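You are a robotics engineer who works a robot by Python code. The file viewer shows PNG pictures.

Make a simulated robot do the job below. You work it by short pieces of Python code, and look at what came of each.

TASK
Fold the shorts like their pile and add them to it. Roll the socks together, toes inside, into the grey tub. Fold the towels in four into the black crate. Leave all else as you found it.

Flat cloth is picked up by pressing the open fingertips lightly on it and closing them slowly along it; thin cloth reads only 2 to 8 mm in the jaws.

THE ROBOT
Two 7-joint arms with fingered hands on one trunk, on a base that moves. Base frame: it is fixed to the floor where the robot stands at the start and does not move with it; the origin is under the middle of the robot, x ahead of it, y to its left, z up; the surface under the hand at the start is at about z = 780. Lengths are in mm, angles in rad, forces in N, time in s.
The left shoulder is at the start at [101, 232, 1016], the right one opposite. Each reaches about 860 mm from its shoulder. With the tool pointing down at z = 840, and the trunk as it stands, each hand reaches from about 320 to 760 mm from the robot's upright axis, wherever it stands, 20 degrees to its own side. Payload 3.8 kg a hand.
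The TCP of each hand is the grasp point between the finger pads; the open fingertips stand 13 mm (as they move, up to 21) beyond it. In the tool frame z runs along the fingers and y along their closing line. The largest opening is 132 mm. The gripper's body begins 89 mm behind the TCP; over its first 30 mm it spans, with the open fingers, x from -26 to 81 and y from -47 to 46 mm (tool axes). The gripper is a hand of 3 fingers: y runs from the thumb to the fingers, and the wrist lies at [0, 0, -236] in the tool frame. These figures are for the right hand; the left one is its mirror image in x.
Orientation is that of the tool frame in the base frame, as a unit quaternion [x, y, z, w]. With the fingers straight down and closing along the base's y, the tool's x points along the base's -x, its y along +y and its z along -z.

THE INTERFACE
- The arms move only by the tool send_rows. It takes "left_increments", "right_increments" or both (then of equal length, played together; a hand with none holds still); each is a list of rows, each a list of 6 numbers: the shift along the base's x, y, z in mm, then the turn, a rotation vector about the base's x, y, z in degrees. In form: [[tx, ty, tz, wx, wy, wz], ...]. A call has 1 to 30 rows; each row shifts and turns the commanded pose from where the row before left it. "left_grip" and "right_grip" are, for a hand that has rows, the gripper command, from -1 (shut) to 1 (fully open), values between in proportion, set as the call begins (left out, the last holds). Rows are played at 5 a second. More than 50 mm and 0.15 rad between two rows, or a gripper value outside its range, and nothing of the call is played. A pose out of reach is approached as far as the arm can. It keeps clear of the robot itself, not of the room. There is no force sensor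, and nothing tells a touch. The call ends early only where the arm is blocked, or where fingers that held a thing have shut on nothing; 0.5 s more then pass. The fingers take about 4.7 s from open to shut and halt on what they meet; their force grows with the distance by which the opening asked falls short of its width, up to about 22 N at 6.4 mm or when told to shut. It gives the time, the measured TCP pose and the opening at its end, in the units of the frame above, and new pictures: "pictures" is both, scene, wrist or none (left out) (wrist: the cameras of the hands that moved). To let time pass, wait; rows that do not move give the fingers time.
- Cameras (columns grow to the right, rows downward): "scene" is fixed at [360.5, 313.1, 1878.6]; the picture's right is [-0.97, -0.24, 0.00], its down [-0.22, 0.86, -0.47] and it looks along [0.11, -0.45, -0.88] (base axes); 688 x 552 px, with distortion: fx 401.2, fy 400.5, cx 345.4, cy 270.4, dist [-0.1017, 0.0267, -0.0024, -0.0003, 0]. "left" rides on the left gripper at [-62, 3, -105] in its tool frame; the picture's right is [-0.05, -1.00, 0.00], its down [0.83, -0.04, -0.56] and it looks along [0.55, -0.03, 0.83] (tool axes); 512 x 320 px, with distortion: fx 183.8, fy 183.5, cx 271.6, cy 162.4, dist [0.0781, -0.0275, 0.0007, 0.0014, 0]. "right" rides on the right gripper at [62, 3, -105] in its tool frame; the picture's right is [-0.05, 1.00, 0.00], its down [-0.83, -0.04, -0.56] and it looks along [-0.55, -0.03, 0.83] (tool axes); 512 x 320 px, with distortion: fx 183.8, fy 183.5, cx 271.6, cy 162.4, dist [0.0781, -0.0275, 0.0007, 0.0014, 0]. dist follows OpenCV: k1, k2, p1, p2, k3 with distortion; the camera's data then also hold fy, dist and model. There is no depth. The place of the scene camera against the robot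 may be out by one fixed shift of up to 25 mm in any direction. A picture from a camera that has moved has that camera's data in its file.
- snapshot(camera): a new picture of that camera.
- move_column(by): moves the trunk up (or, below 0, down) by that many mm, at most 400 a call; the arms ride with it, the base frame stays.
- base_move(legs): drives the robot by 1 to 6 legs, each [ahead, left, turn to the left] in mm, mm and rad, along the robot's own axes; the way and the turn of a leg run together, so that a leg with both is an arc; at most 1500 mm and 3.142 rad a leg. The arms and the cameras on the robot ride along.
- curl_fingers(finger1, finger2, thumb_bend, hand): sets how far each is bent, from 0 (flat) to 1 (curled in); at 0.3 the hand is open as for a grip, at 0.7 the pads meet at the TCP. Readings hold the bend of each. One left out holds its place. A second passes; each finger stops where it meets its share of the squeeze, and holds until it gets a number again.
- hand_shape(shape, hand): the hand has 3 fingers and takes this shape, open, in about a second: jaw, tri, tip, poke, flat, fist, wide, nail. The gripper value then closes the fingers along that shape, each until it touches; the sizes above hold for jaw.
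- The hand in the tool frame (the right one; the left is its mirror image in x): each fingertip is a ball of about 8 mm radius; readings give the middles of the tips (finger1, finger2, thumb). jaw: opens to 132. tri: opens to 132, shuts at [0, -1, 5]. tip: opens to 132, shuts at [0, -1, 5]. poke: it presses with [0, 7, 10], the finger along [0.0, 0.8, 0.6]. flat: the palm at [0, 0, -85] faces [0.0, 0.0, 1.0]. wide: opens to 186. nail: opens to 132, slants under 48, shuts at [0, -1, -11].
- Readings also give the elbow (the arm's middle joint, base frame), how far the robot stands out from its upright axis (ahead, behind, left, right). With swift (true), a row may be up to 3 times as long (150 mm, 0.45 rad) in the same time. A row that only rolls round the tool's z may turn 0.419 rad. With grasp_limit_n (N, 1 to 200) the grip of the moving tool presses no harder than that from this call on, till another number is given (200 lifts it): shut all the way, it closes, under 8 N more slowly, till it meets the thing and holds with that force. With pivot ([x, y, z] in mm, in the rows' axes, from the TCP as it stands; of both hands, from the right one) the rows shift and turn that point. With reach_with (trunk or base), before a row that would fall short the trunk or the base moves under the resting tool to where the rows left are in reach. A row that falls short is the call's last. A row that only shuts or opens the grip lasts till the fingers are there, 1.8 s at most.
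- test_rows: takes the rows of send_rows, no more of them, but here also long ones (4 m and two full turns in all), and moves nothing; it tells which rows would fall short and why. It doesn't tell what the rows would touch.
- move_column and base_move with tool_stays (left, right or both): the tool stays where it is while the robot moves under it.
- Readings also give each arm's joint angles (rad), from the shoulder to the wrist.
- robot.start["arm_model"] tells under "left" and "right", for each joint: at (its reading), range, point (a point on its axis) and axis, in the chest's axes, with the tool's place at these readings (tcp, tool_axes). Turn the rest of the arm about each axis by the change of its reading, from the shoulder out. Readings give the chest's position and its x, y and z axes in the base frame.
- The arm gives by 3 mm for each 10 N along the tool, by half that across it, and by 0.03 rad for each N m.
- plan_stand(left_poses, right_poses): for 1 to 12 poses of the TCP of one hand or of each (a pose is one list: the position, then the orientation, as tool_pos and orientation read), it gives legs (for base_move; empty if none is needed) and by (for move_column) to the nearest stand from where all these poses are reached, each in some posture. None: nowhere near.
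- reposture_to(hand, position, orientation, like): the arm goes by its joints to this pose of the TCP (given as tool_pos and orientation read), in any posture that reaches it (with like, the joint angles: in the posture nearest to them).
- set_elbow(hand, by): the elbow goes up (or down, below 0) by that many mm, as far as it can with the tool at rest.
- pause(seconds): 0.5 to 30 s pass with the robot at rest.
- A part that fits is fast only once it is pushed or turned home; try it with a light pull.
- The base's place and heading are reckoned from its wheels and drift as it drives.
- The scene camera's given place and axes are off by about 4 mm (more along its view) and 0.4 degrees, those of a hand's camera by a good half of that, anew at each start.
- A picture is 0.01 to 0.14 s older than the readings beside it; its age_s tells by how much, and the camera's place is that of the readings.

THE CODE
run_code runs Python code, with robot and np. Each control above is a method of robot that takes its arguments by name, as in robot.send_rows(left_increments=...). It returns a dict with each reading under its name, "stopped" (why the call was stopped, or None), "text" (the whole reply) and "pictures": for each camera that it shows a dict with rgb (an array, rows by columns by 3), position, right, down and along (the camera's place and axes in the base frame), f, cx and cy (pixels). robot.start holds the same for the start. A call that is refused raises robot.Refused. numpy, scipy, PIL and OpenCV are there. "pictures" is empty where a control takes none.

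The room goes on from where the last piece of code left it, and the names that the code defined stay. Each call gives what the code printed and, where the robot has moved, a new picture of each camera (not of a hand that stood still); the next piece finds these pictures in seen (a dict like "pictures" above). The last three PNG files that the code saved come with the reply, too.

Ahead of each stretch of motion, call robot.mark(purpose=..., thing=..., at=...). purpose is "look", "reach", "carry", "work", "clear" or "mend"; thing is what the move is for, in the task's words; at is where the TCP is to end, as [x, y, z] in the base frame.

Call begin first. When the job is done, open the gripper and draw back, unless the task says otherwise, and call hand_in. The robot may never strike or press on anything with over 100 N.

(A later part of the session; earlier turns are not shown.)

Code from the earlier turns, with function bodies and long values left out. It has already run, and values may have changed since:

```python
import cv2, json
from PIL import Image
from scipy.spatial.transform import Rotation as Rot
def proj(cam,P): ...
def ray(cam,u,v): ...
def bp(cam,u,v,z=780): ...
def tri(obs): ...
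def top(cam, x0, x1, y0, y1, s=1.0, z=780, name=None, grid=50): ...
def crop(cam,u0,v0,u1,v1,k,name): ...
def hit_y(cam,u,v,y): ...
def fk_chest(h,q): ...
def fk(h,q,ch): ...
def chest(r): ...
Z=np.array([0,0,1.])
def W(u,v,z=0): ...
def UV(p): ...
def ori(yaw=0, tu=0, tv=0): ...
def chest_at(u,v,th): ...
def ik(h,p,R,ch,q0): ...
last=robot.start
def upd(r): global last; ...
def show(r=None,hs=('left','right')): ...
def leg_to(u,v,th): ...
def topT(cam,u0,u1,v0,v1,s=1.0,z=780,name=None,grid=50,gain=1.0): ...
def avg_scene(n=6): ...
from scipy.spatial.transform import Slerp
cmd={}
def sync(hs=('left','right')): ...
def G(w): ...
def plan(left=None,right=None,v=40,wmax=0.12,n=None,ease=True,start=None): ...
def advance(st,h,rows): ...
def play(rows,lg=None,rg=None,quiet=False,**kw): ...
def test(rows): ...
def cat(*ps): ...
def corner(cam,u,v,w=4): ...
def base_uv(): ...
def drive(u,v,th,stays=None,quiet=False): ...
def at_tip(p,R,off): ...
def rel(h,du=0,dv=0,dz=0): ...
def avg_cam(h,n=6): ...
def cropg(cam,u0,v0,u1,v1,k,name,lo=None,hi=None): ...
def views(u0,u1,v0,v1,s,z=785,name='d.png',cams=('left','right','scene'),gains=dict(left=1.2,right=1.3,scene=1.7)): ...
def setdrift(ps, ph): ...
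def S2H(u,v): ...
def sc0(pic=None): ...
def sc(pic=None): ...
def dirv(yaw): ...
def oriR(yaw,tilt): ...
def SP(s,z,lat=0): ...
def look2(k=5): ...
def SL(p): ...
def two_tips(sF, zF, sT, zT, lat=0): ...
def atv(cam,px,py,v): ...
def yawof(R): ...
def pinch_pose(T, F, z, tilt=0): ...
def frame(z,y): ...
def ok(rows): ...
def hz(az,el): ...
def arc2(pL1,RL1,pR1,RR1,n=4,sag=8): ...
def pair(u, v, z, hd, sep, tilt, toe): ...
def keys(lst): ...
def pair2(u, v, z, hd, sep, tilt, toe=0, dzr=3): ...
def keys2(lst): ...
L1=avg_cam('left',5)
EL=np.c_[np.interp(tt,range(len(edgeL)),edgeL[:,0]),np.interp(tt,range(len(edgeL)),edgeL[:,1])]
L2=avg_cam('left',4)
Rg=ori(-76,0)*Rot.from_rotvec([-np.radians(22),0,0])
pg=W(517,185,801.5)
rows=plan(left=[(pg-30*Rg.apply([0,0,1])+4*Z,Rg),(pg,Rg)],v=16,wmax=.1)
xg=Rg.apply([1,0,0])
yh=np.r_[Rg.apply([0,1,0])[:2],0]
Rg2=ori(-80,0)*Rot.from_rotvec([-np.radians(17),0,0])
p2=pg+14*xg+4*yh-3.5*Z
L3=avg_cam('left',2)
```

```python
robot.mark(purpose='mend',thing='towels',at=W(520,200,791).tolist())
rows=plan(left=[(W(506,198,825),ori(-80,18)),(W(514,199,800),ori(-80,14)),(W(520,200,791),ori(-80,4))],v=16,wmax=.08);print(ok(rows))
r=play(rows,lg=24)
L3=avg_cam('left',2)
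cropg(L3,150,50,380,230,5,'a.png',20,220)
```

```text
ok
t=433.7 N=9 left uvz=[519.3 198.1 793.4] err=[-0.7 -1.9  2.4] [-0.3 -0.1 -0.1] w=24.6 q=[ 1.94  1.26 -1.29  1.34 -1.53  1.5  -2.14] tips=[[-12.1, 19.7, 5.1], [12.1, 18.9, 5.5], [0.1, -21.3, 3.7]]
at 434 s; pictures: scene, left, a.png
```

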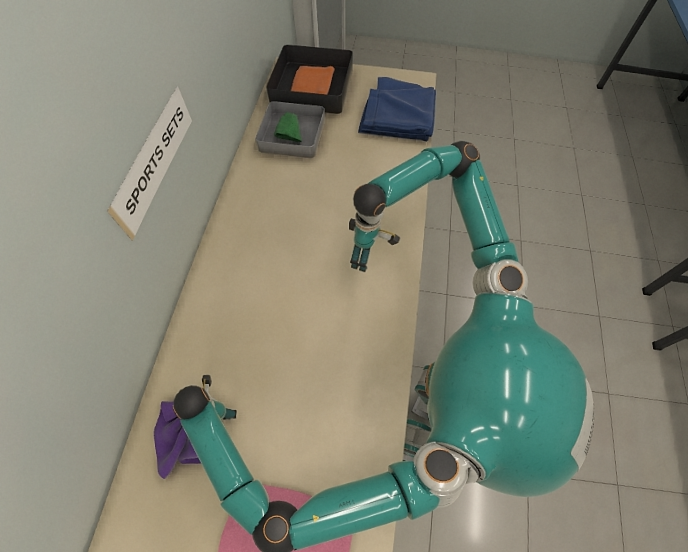

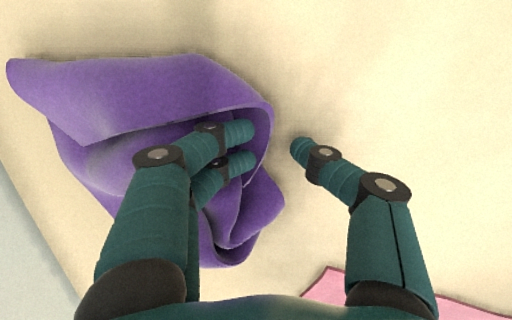

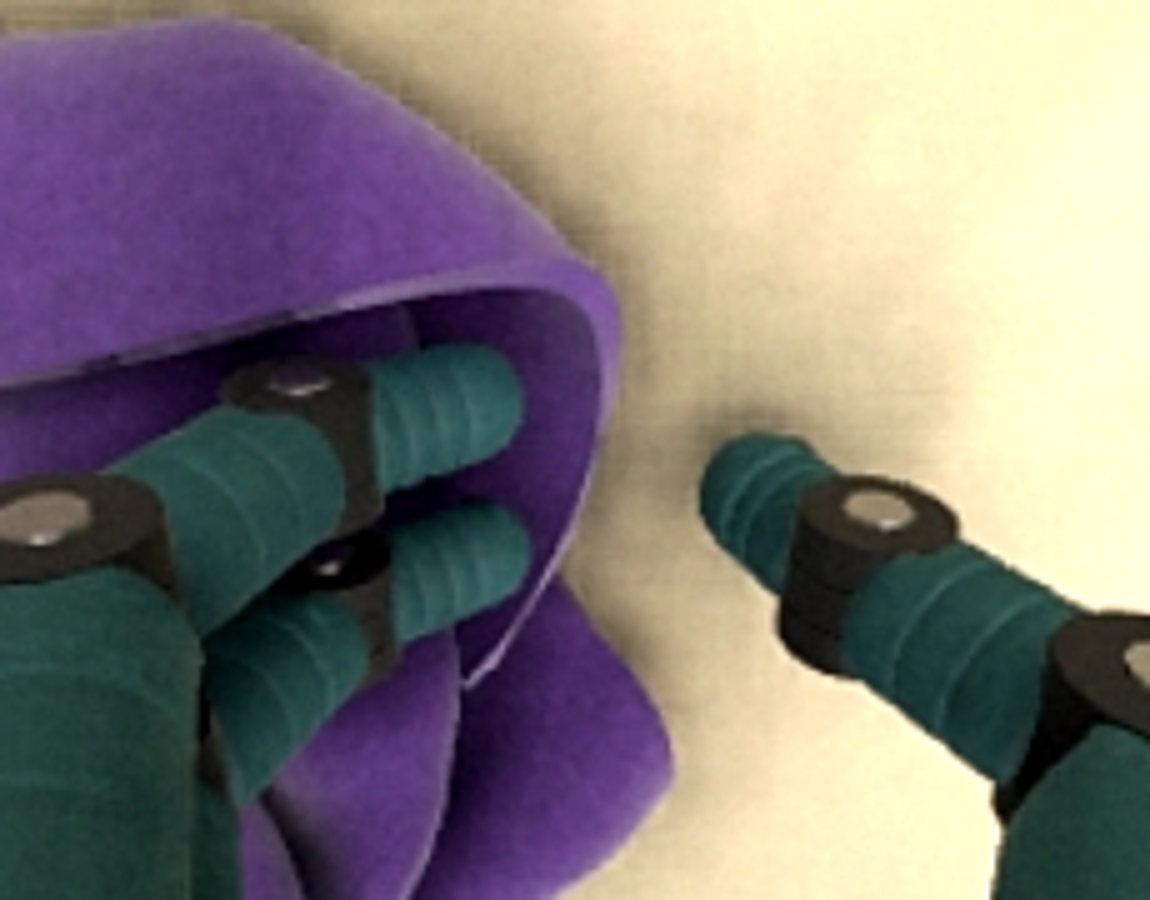

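```python
r=play(plan(left=[(rel('left',du=3,dz=-0.5),ori(-80,2))],n=7,ease=False),lg=0,grasp_limit_n=200)
L3=avg_cam('left',2)
cropg(L3,150,50,380,230,5,'a.png',20,220)
```

```text
t=435.5 N=7 left uvz=[523.6 197.8 794.1] err=[ 0.6 -2.2  3.6] [-0.2 -0.3 -0.2] w=0.0 q=[ 1.94  1.23 -1.29  1.27 -1.51  1.53 -2.18] tips=[[-11.7, 2.9, 5.8], [12.5, 2.8, 6.1], [-0.1, -2.3, 4.6]]
at 436 s; pictures: scene, left, a.png
```

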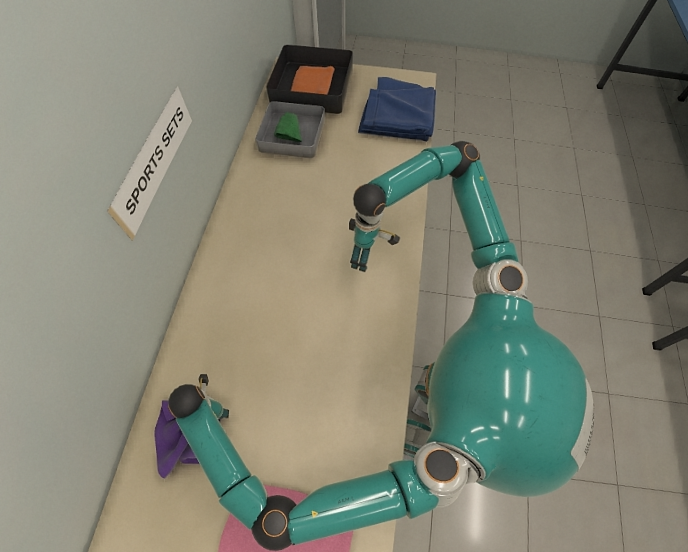

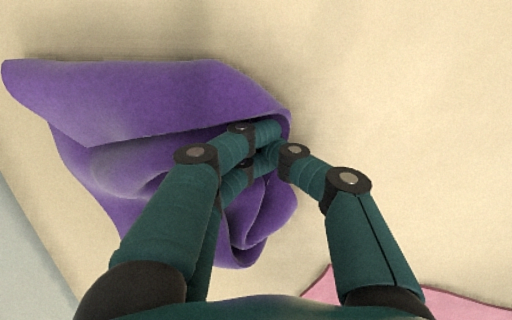

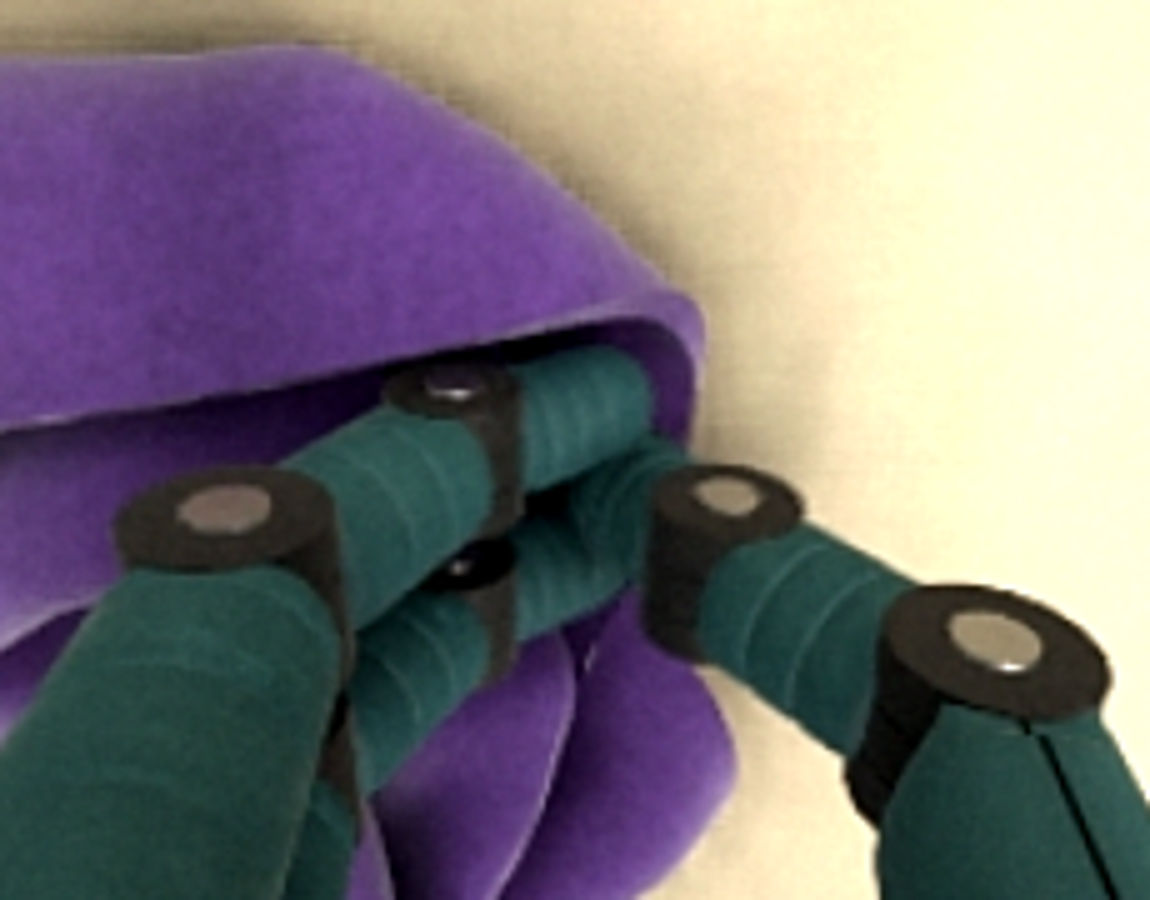

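```python
print([UV(bp(L3,288,111,z)).round(0) for z in (805,812,820)])
r=play(plan(left=[(W(522,197,803),ori(-80,2))],n=2,ease=False),quiet=True)
r=play(plan(left=[(W(515,187,835),ori(-66,4)),(W(506,168,848),ori(-45,4))],v=16,wmax=.13),lg=26)
L4=avg_cam('left',3)
cropg(L4,150,40,380,220,5,'a.png',20,220)
Image.fromarray(np.hstack([cv2.addWeighted(topT(L3,470,620,120,260,4,z=z,gain=1.5),.5,topT(L4,470,620,120,260,4,z=z,gain=1.5),.5,0) for z in (800,810,820)])).save('c.png')
```

```text
[array([522., 165., 805.]), array([523., 163., 812.]), array([524., 160., 820.])]
t=438.4 N=7 left uvz=[505.5 166.6 848.1] err=[-0.5 -1.4  0.1] [ 0.1 -0.2  0. ] w=26.4 q=[ 2.04  1.23 -1.26  1.36 -1.52  1.62 -1.44] tips=[[-12.2, 21.1, 4.7], [12.0, 20.3, 4.9], [0.6, -22.8, 4.0]]
at 438 s; pictures: scene, left, a.png, c.png
```

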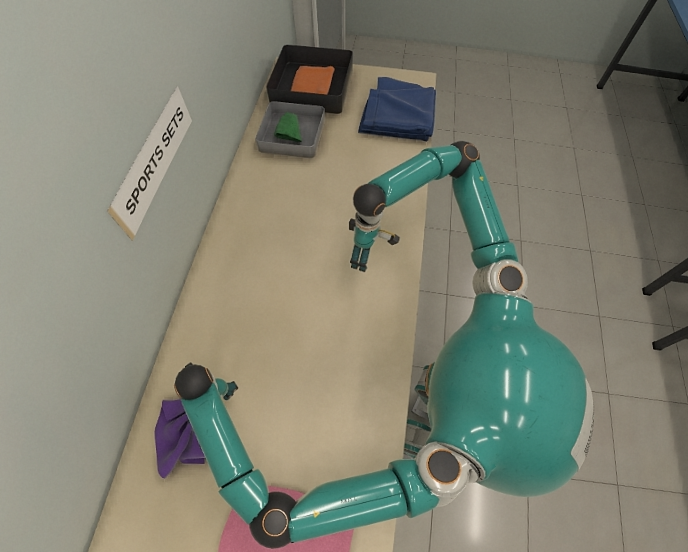

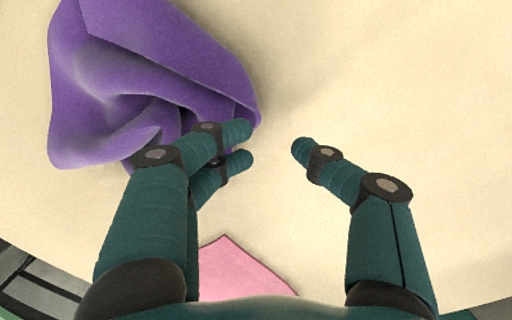

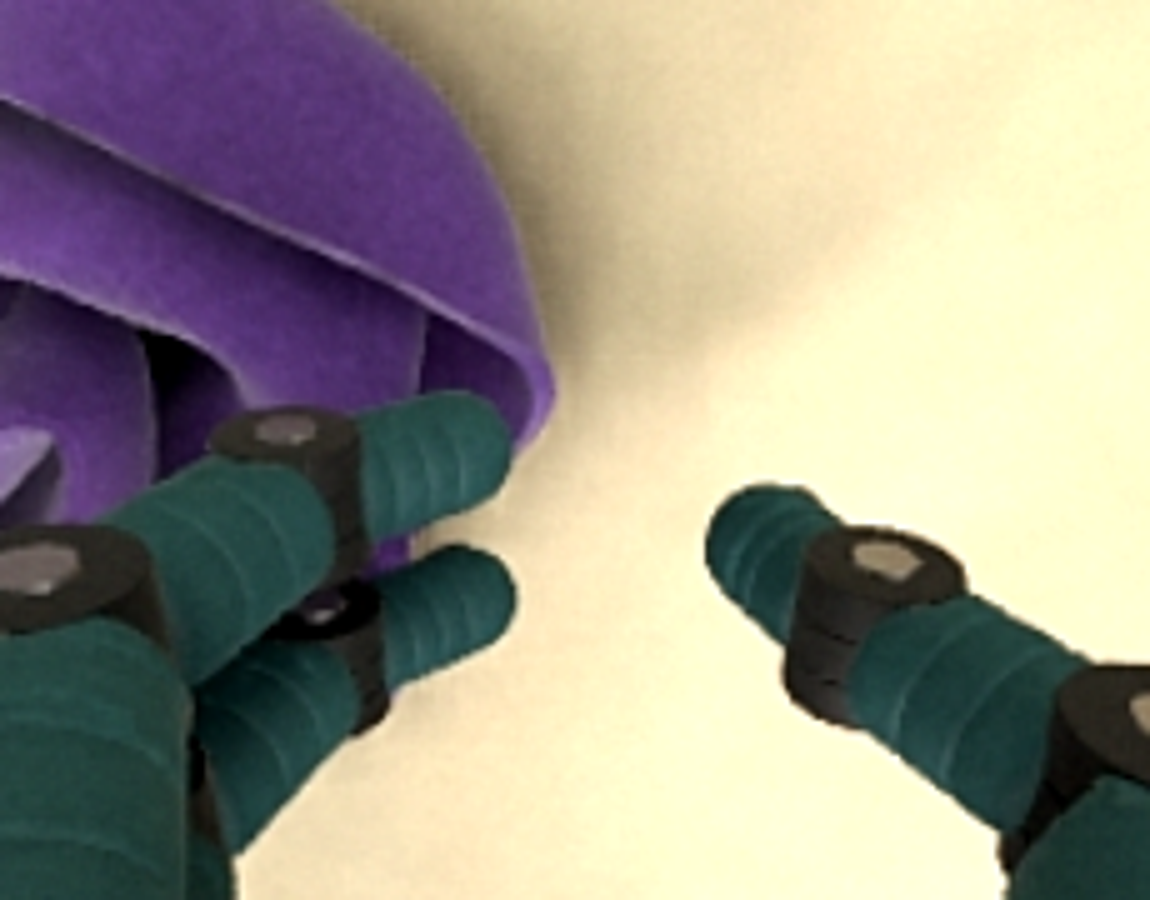

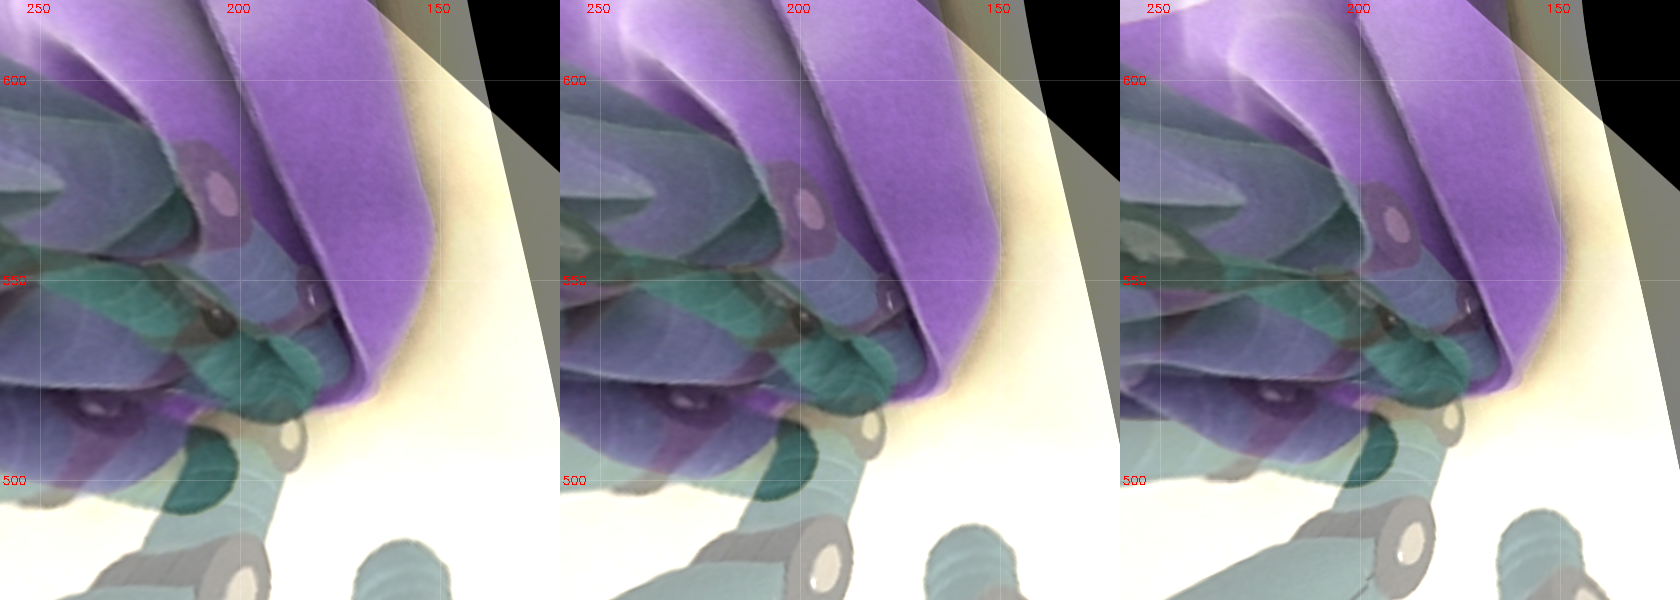

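```python
p,yw,op=pinch_pose((519,148),(536,188),792.5);print(UV(p),yw,op)
rows=plan(left=[(p+28*Z,ori(yw)),(p,ori(yw))],v=14,wmax=.12);print(ok(rows))
r=play(rows,lg=op)
L4=avg_cam('left',1)
r=play(plan(left=[(rel('left',du=2,dv=-1),None)],n=7,ease=False),lg=0,grasp_limit_n=200)
L5=avg_cam('left',2)
cropg(L4,150,40,380,220,4,'a.png',20,220);cropg(L5,150,40,380,220,4,'b.png',20,220)
```

```text
[527.5 168.  792.5] -23.025492008528037 26.46262762420146
ok
t=440.1 N=7 left uvz=[526.6 166.3 794.1] err=[-0.9 -1.7  1.6] [-0.  -0.1  0.1] w=26.8 q=[ 1.97  1.12 -1.28  1.16 -1.51  1.58 -1.18] tips=[[-12.2, 21.1, 4.7], [12.0, 20.3, 4.9], [0.6, -22.8, 4.0]]
t=443.7 N=7 left uvz=[528.2 165.9 792.8] err=[-1.3 -1.1  0.3] [-0.  -0.1  0.1] w=0.0 q=[ 1.97  1.11 -1.28  1.14 -1.51  1.58 -1.19] tips=[[-12.2, 1.3, 4.0], [11.8, -0.1, 4.3], [-0.3, 0.7, 2.9]]
at 444 s; pictures: scene, left, a.png, b.png
```

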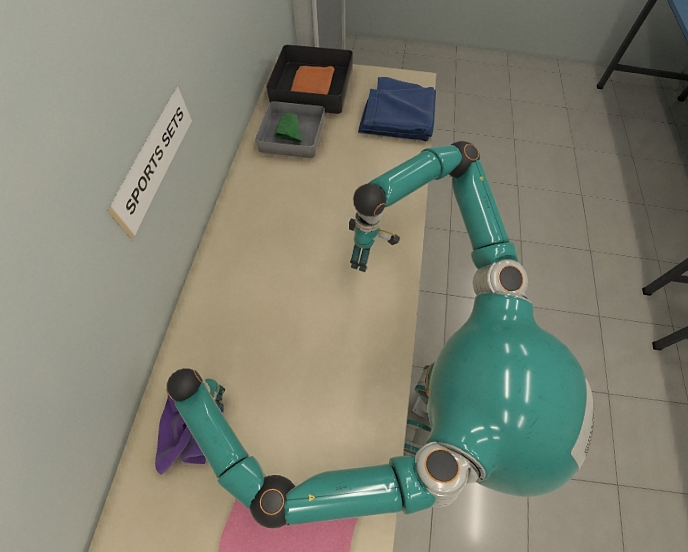

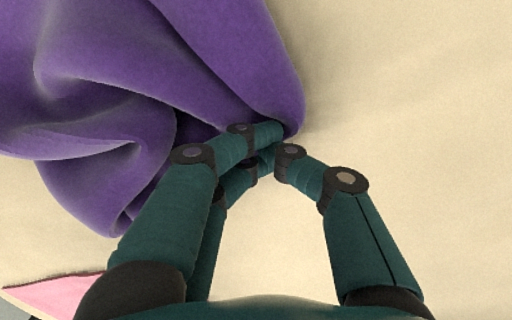

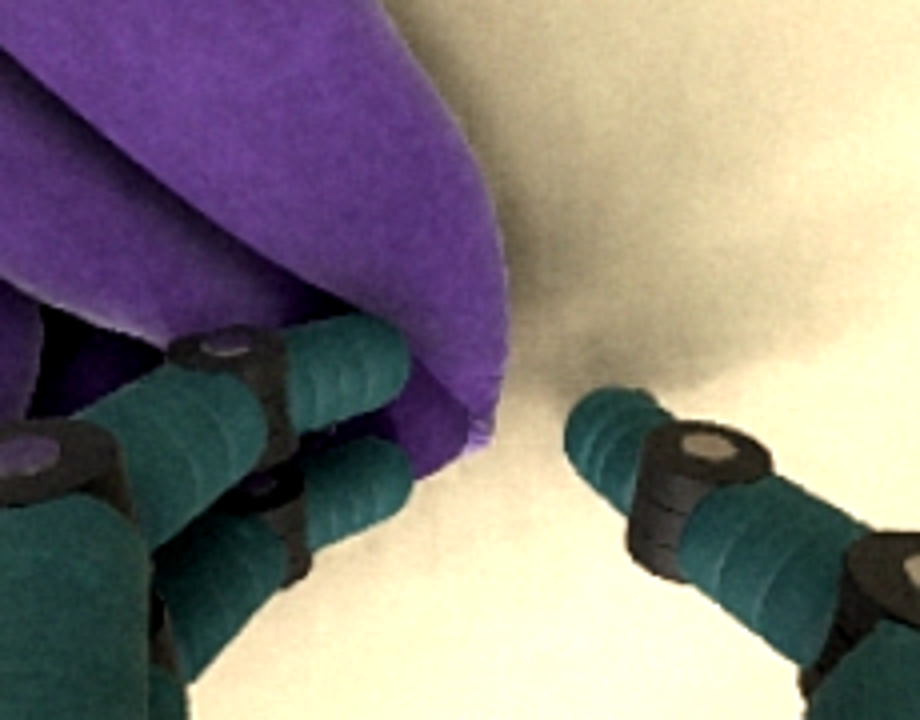

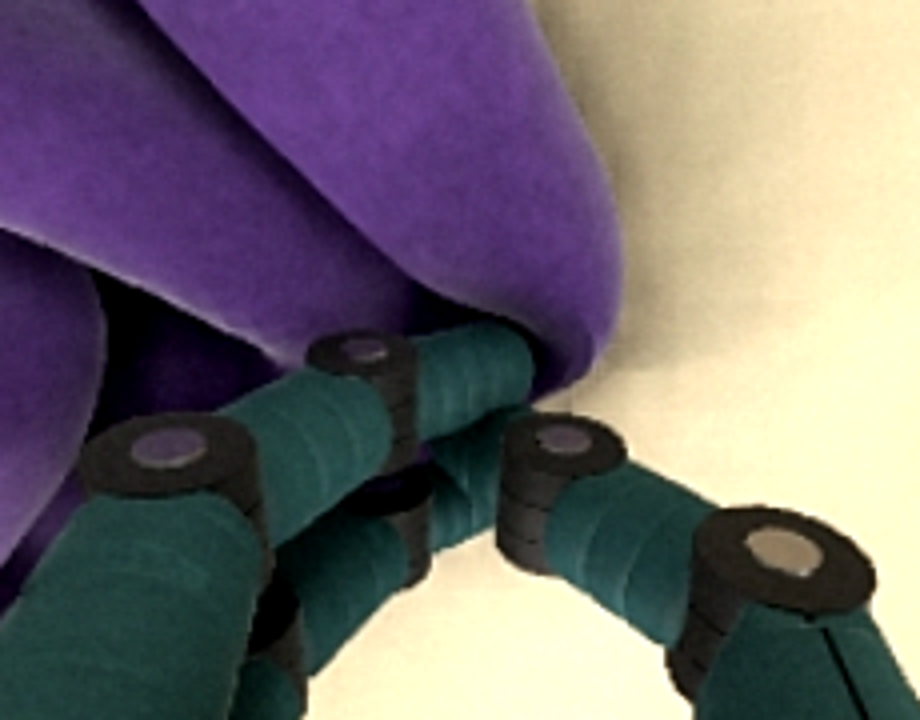

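```python
print([UV(bp(L5,*a,812)).round(0) for a in [(152,0),(185,40),(220,77),(255,110)]],[UV(bp(L5,*a,792)).round(0) for a in [(265,0),(283,40),(305,100)]])
topT(L5,480,660,110,330,4.5,z=805,gain=1.6,name='c.png');None
```

```text
[array([610., 180., 812.]), array([597., 176., 812.]), array([581., 170., 812.]), array([564., 161., 812.])] [array([600., 143., 792.]), array([584., 140., 792.]), array([554., 137., 792.])]
at 444 s; pictures: c.png
```

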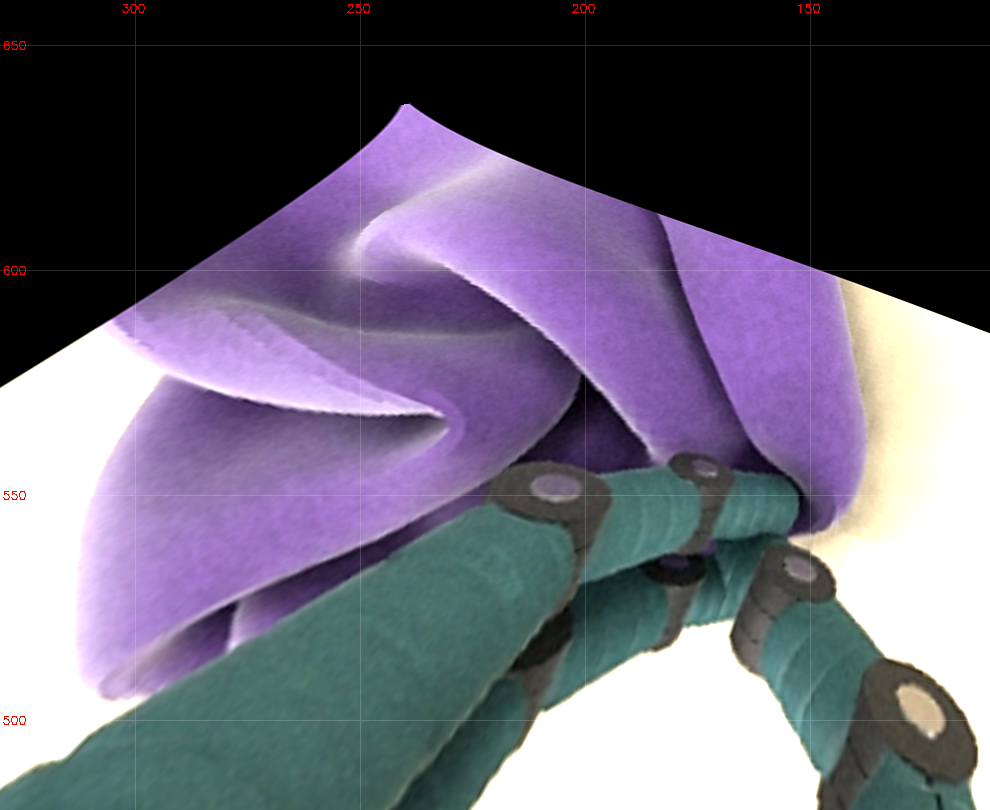

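```python
Rg=ori(-12,9)*Rot.from_rotvec([-np.radians(6),0,0]);pg=W(572,149,795)
r=play(plan(left=[(W(527,166,803),None)],n=2,ease=False),quiet=True)
rows=plan(left=[(W(535,160,838),ori(-18,4)),(W(566,150,838),Rg),(pg+10*Z,Rg),(pg,Rg)],v=16,wmax=.12);print(ok(rows))
if ok(rows)=='ok':
    robot.mark(purpose='mend',thing='towels',at=pg.tolist())
    r=play(rows,lg=38)
    L4=avg_cam('left',2)
    cropg(L4,150,40,380,220,4,'a.png',20,220)
```

```text
ok
t=446.8 N=9 left uvz=[571.5 147.7 794.8] err=[-0.5 -1.3 -0.2] [-0.  -0.1 -0.2] w=37.2 q=[ 2.03  1.01 -1.36  1.07 -1.68  1.5  -0.95] tips=[[-12.1, 27.1, 4.7], [11.5, 26.0, 5.3], [-0.2, -28.5, 3.7]]
at 447 s; pictures: scene, left, a.png
```

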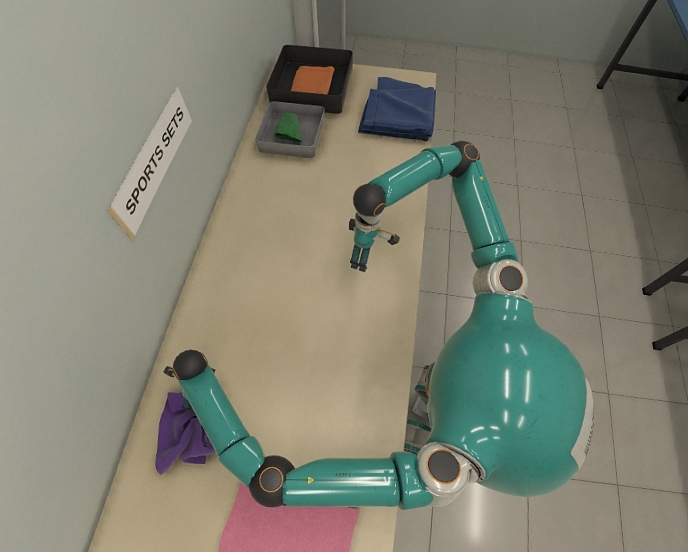

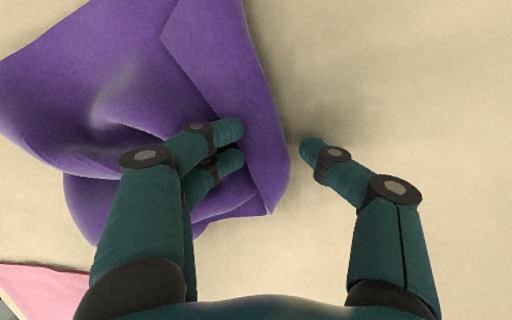

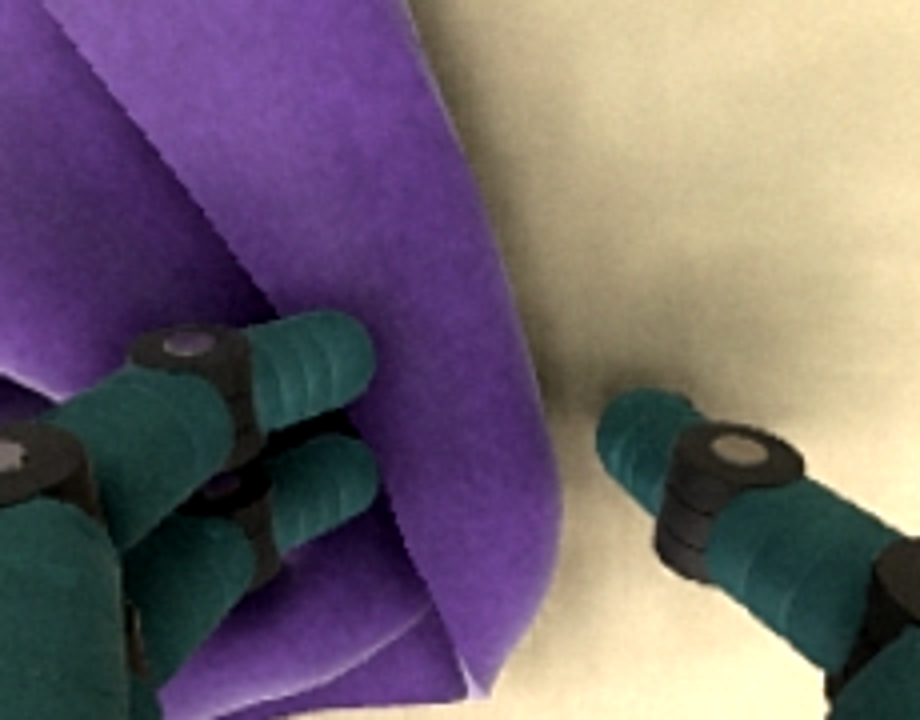

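```python
r=play(plan(left=[(rel('left',dz=-3.5),None)],n=2,ease=False))
r=play(plan(left=[(rel('left',dz=-1.0,dv=2),None)],n=8,ease=False),lg=0,grasp_limit_n=200)
L5=avg_cam('left',2)
cropg(L5,150,40,380,220,4,'a.png',20,220)
```

```text
t=447.6 N=2 left uvz=[571.2 147.3 792.3] err=[-0.8 -1.7  0.8] [-0.2 -0.2 -0.2] w=37.4 q=[ 2.03  1.01 -1.36  1.07 -1.68  1.49 -0.95] tips=[[-12.1, 27.1, 4.7], [11.5, 26.0, 5.3], [0.2, -27.0, 4.1]]
t=451.2 N=8 left uvz=[571.3 148.2 792. ] err=[-0.7 -2.8  1.5] [-0.1 -0.2 -0.2] w=0.0 q=[ 2.02  1.01 -1.36  1.08 -1.68  1.49 -0.95] tips=[[-12.4, 7.4, 4.1], [12.1, 9.9, 5.9], [0.5, -10.5, 5.3]]
at 451 s; pictures: scene, left, a.png
```

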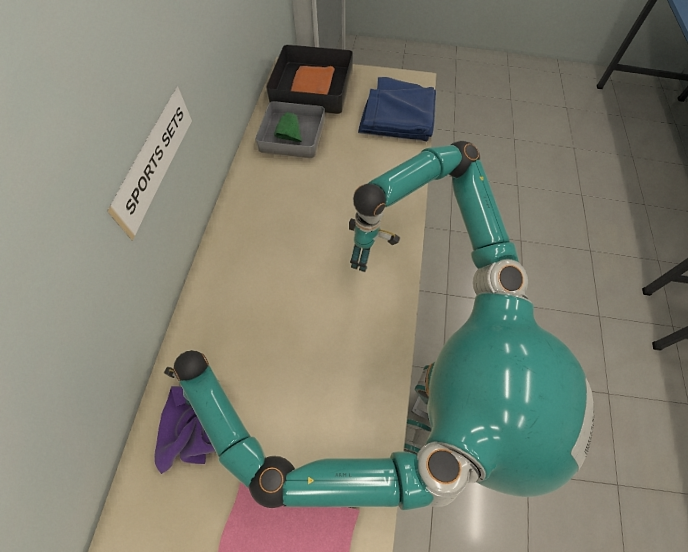

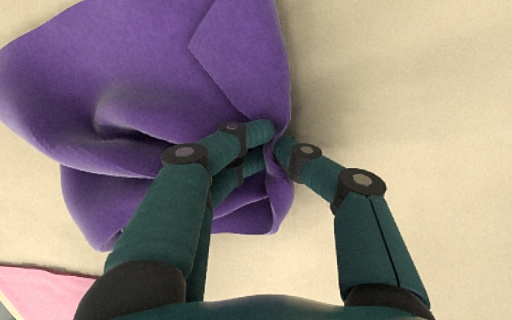

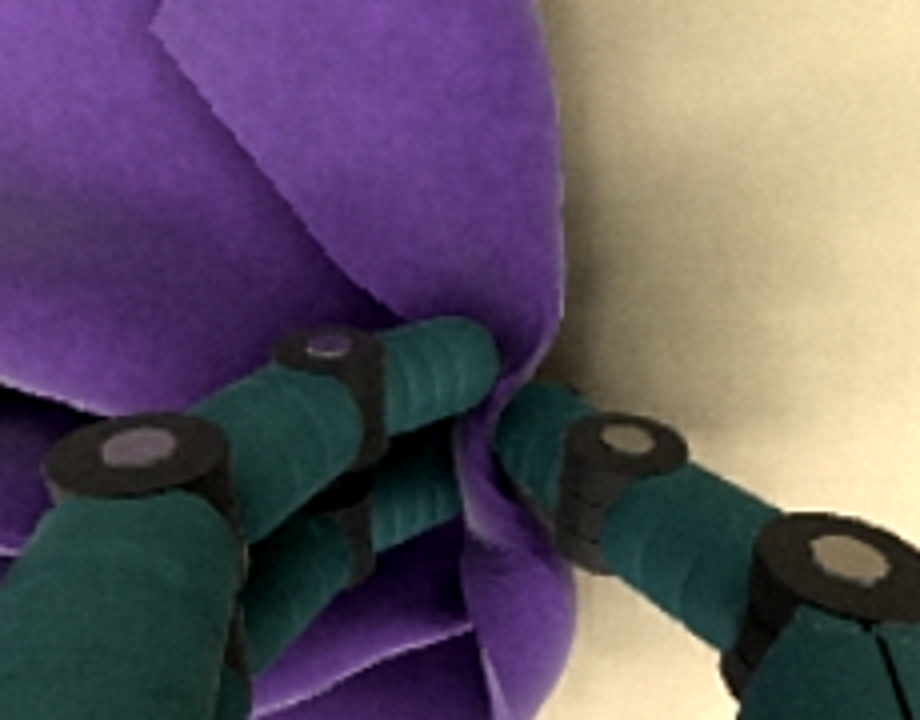

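```python
rows=plan(left=[(W(560,146,860),ori(-25,14)),(W(480,90,1030),ori(-62,32)),(W(390,10,1230),ori(-92,54))],v=34,wmax=.12);print(ok(rows))
if ok(rows)=='ok':
    robot.mark(purpose='work',thing='towels',at=W(390,10,1230).tolist())
    r=play(rows)
    r=upd(robot.pause(seconds=1.5))
    L1=robot.snapshot(camera='left')['pictures']['left'];Ds=sc()
    cropg(L1,200,0,512,260,3,'a.png',0,200)
    cropg(Ds,170,220,340,400,6,'c.png',0,160)
```

```text
ok
t=455.2 N=17 left uvz=[ 388.7    8.2 1229.5] err=[-1.3 -1.8 -0.5] [-0.  -0.2 -0.1] w=0.0 q=[ 2.83  0.93 -1.27  1.56 -1.85  1.93 -1.83] tips=[[-12.4, 7.4, 4.1], [11.4, 7.7, 5.7], [-0.2, -7.3, 3.4]]
at 457 s; pictures: scene, left, a.png, c.png
```

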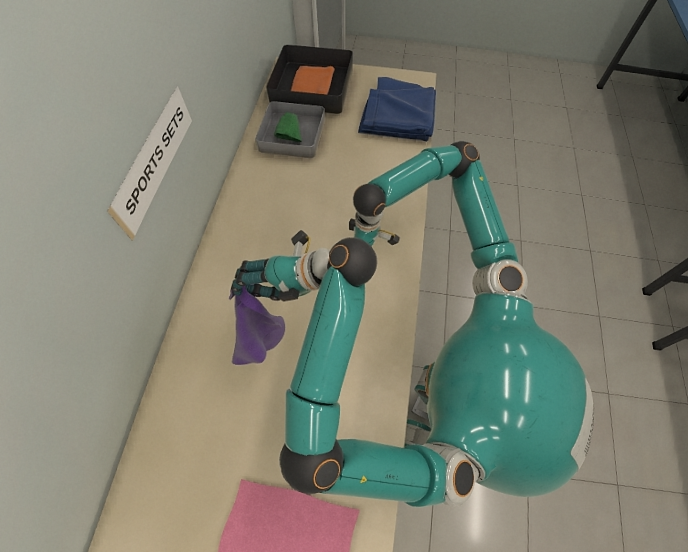

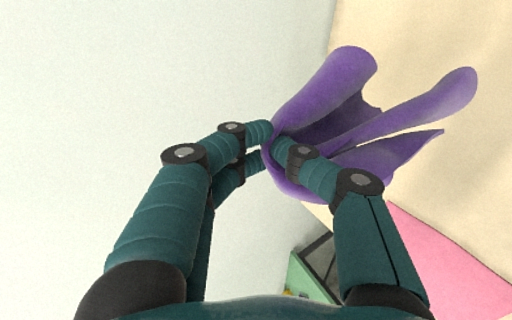

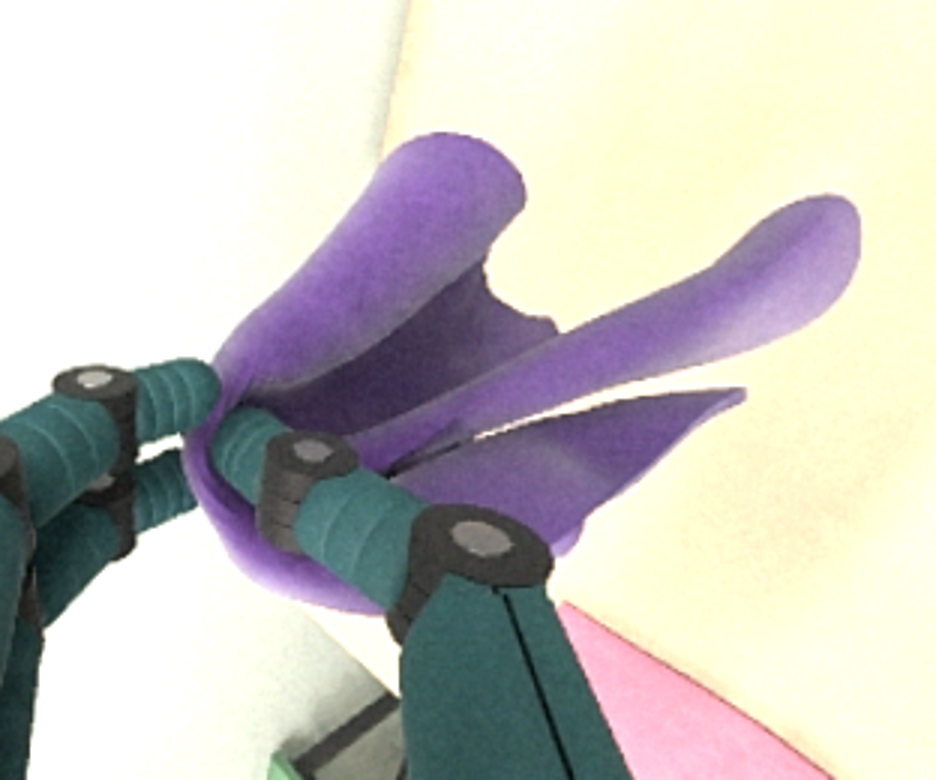

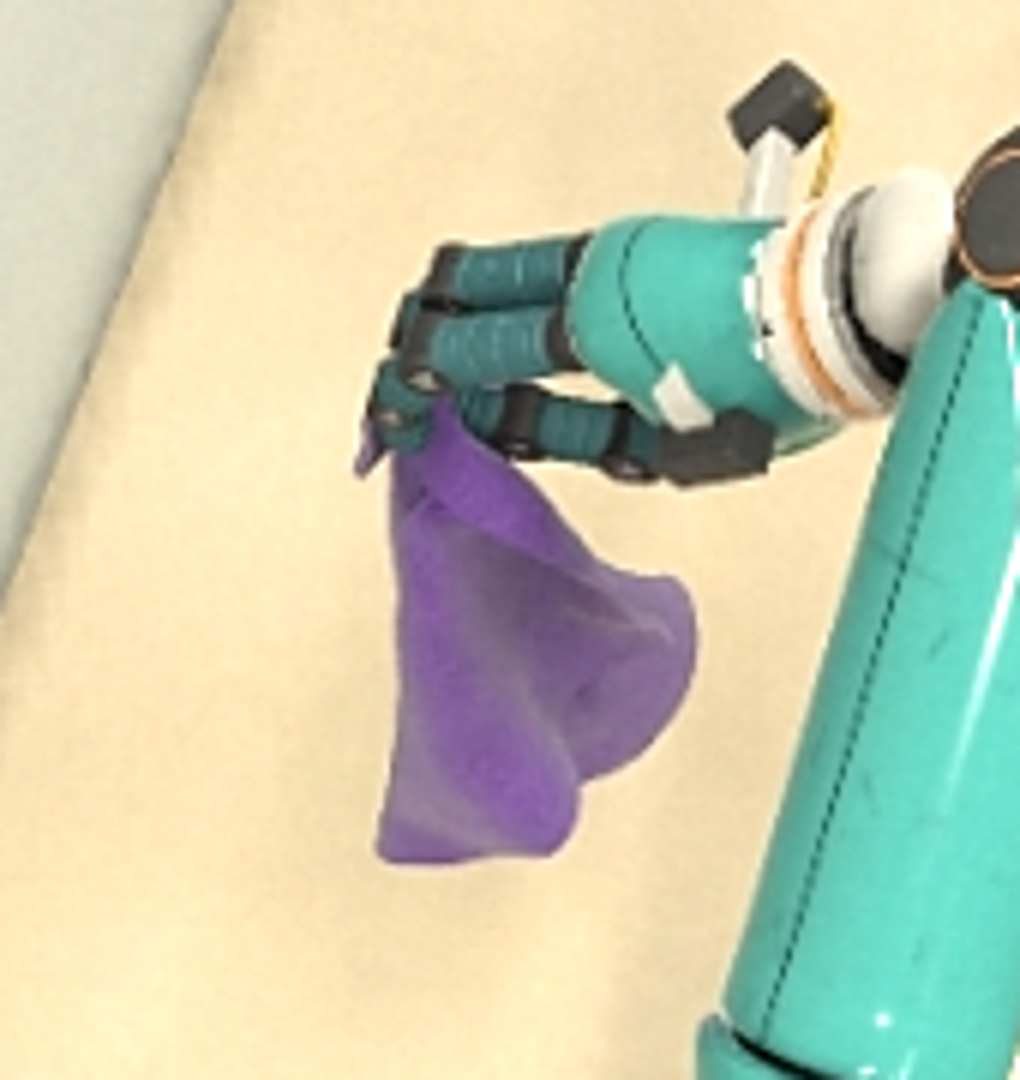

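```python
c,e=tri([(Ds,281.3,325.8),(L1,448,131)]);print(UV(c).round(0),e,np.linalg.norm(c-np.array(last['left_tool_pos'])))
c2,e=tri([(Ds,285,324),(L1,486,72)]);print('pleat',UV(c2).round(0),e)
print('tcp',proj(Ds,np.array(last['left_tool_pos'])).round(1))
for z in (1150,1120,1090,1060): print(z,UV(bp(L1,448,131,z)).round(0),UV(bp(Ds,281.3,325.8,z)).round(0))
S=[robot.snapshot(camera='left')['pictures']['left'] for _ in range(3)]
Image.fromarray(np.hstack([s['rgb'][20:240,260:512] for s in S])).resize((1512,440),Image.BICUBIC).save('a.png')
```

```text
[ 342.   15. 1070.] [0.7, 0.7] 166.31564625460425
pleat [355. -24. 973.] [0.1, 0.1]
tcp [244.2 288.9]
1150 [ 328.  -10. 1150.] [ 326.   43. 1150.]
1120 [ 333.   -0. 1120.] [ 332.   32. 1120.]
1090 [ 338.    9. 1090.] [ 338.   22. 1090.]
1060 [ 343.   18. 1060.] [ 345.   12. 1060.]
at 460 s; pictures: a.png
```

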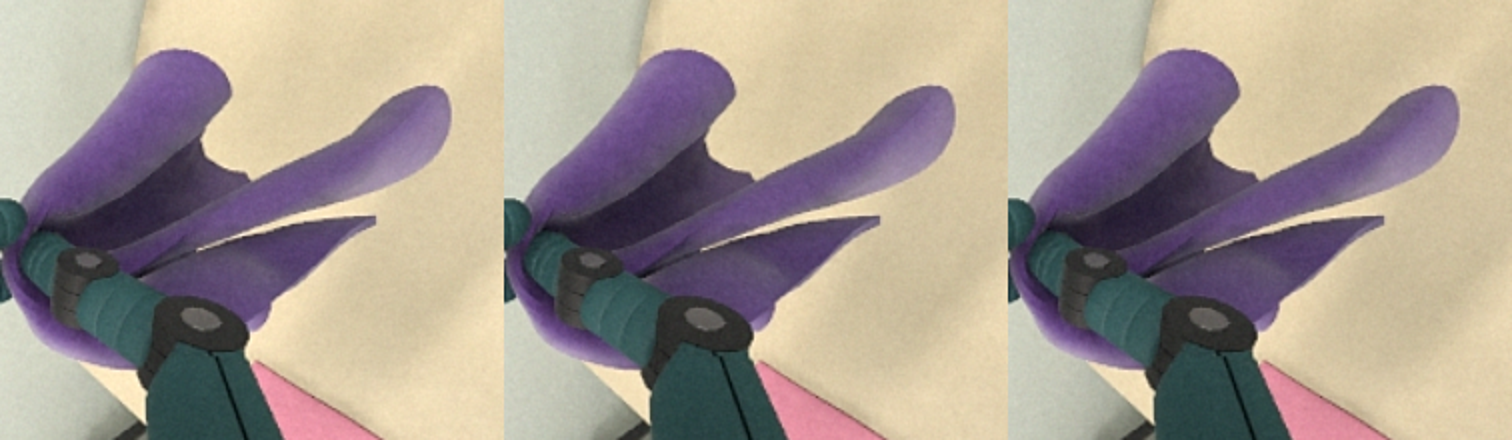

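```python
def hz2(az,el):
    a,e=np.radians([az,el]);zd=np.array([np.cos(a)*np.cos(e),np.sin(a)*np.cos(e),-np.sin(e)])
    return frame(zd,(-np.sin(a),np.cos(a),0))
Rh=hz2(22,10);pg=W(362,22,1088);pp=pg-85*Rh.apply([0,0,1])
Rm=Slerp([0,1],Rot.concatenate([cmd['right'][1],Rh]))(.55)
rows=plan(right=[((cmd['right'][0]*.45+pp*.55),Rm),(pp,Rh)],v=36,wmax=.14)
print(ok(plan(right=[((cmd['right'][0]*.45+pp*.55),Rm),(pp,Rh),(pg,Rh)],v=36,wmax=.14)))
if ok(rows)=='ok':
    robot.mark(purpose='reach',thing='towels',at=pg.tolist())
    r=play(rows,rg=40)
    R1=avg_cam('right',2);L1=robot.snapshot(camera='left')['pictures']['left'];Ds=sc()
    cropg(R1,100,0,420,260,4,'a.png',0,200)
    cropg(Ds,170,220,340,400,6,'c.png',0,160)
```

```text
ok
t=463.1 N=13 right uvz=[ 283.7   -9.4 1102.2] err=[-0.7 -0.  -0.6] [0.  0.2 0.2] w=39.4 q=[ 2.42  1.11 -1.18  2.44  0.7  -1.2  -0.02] tips=[[11.3, 27.4, 4.7], [-11.3, 27.0, 5.1], [0.1, -28.6, 4.3]]
at 463 s; pictures: scene, right, a.png, c.png
```

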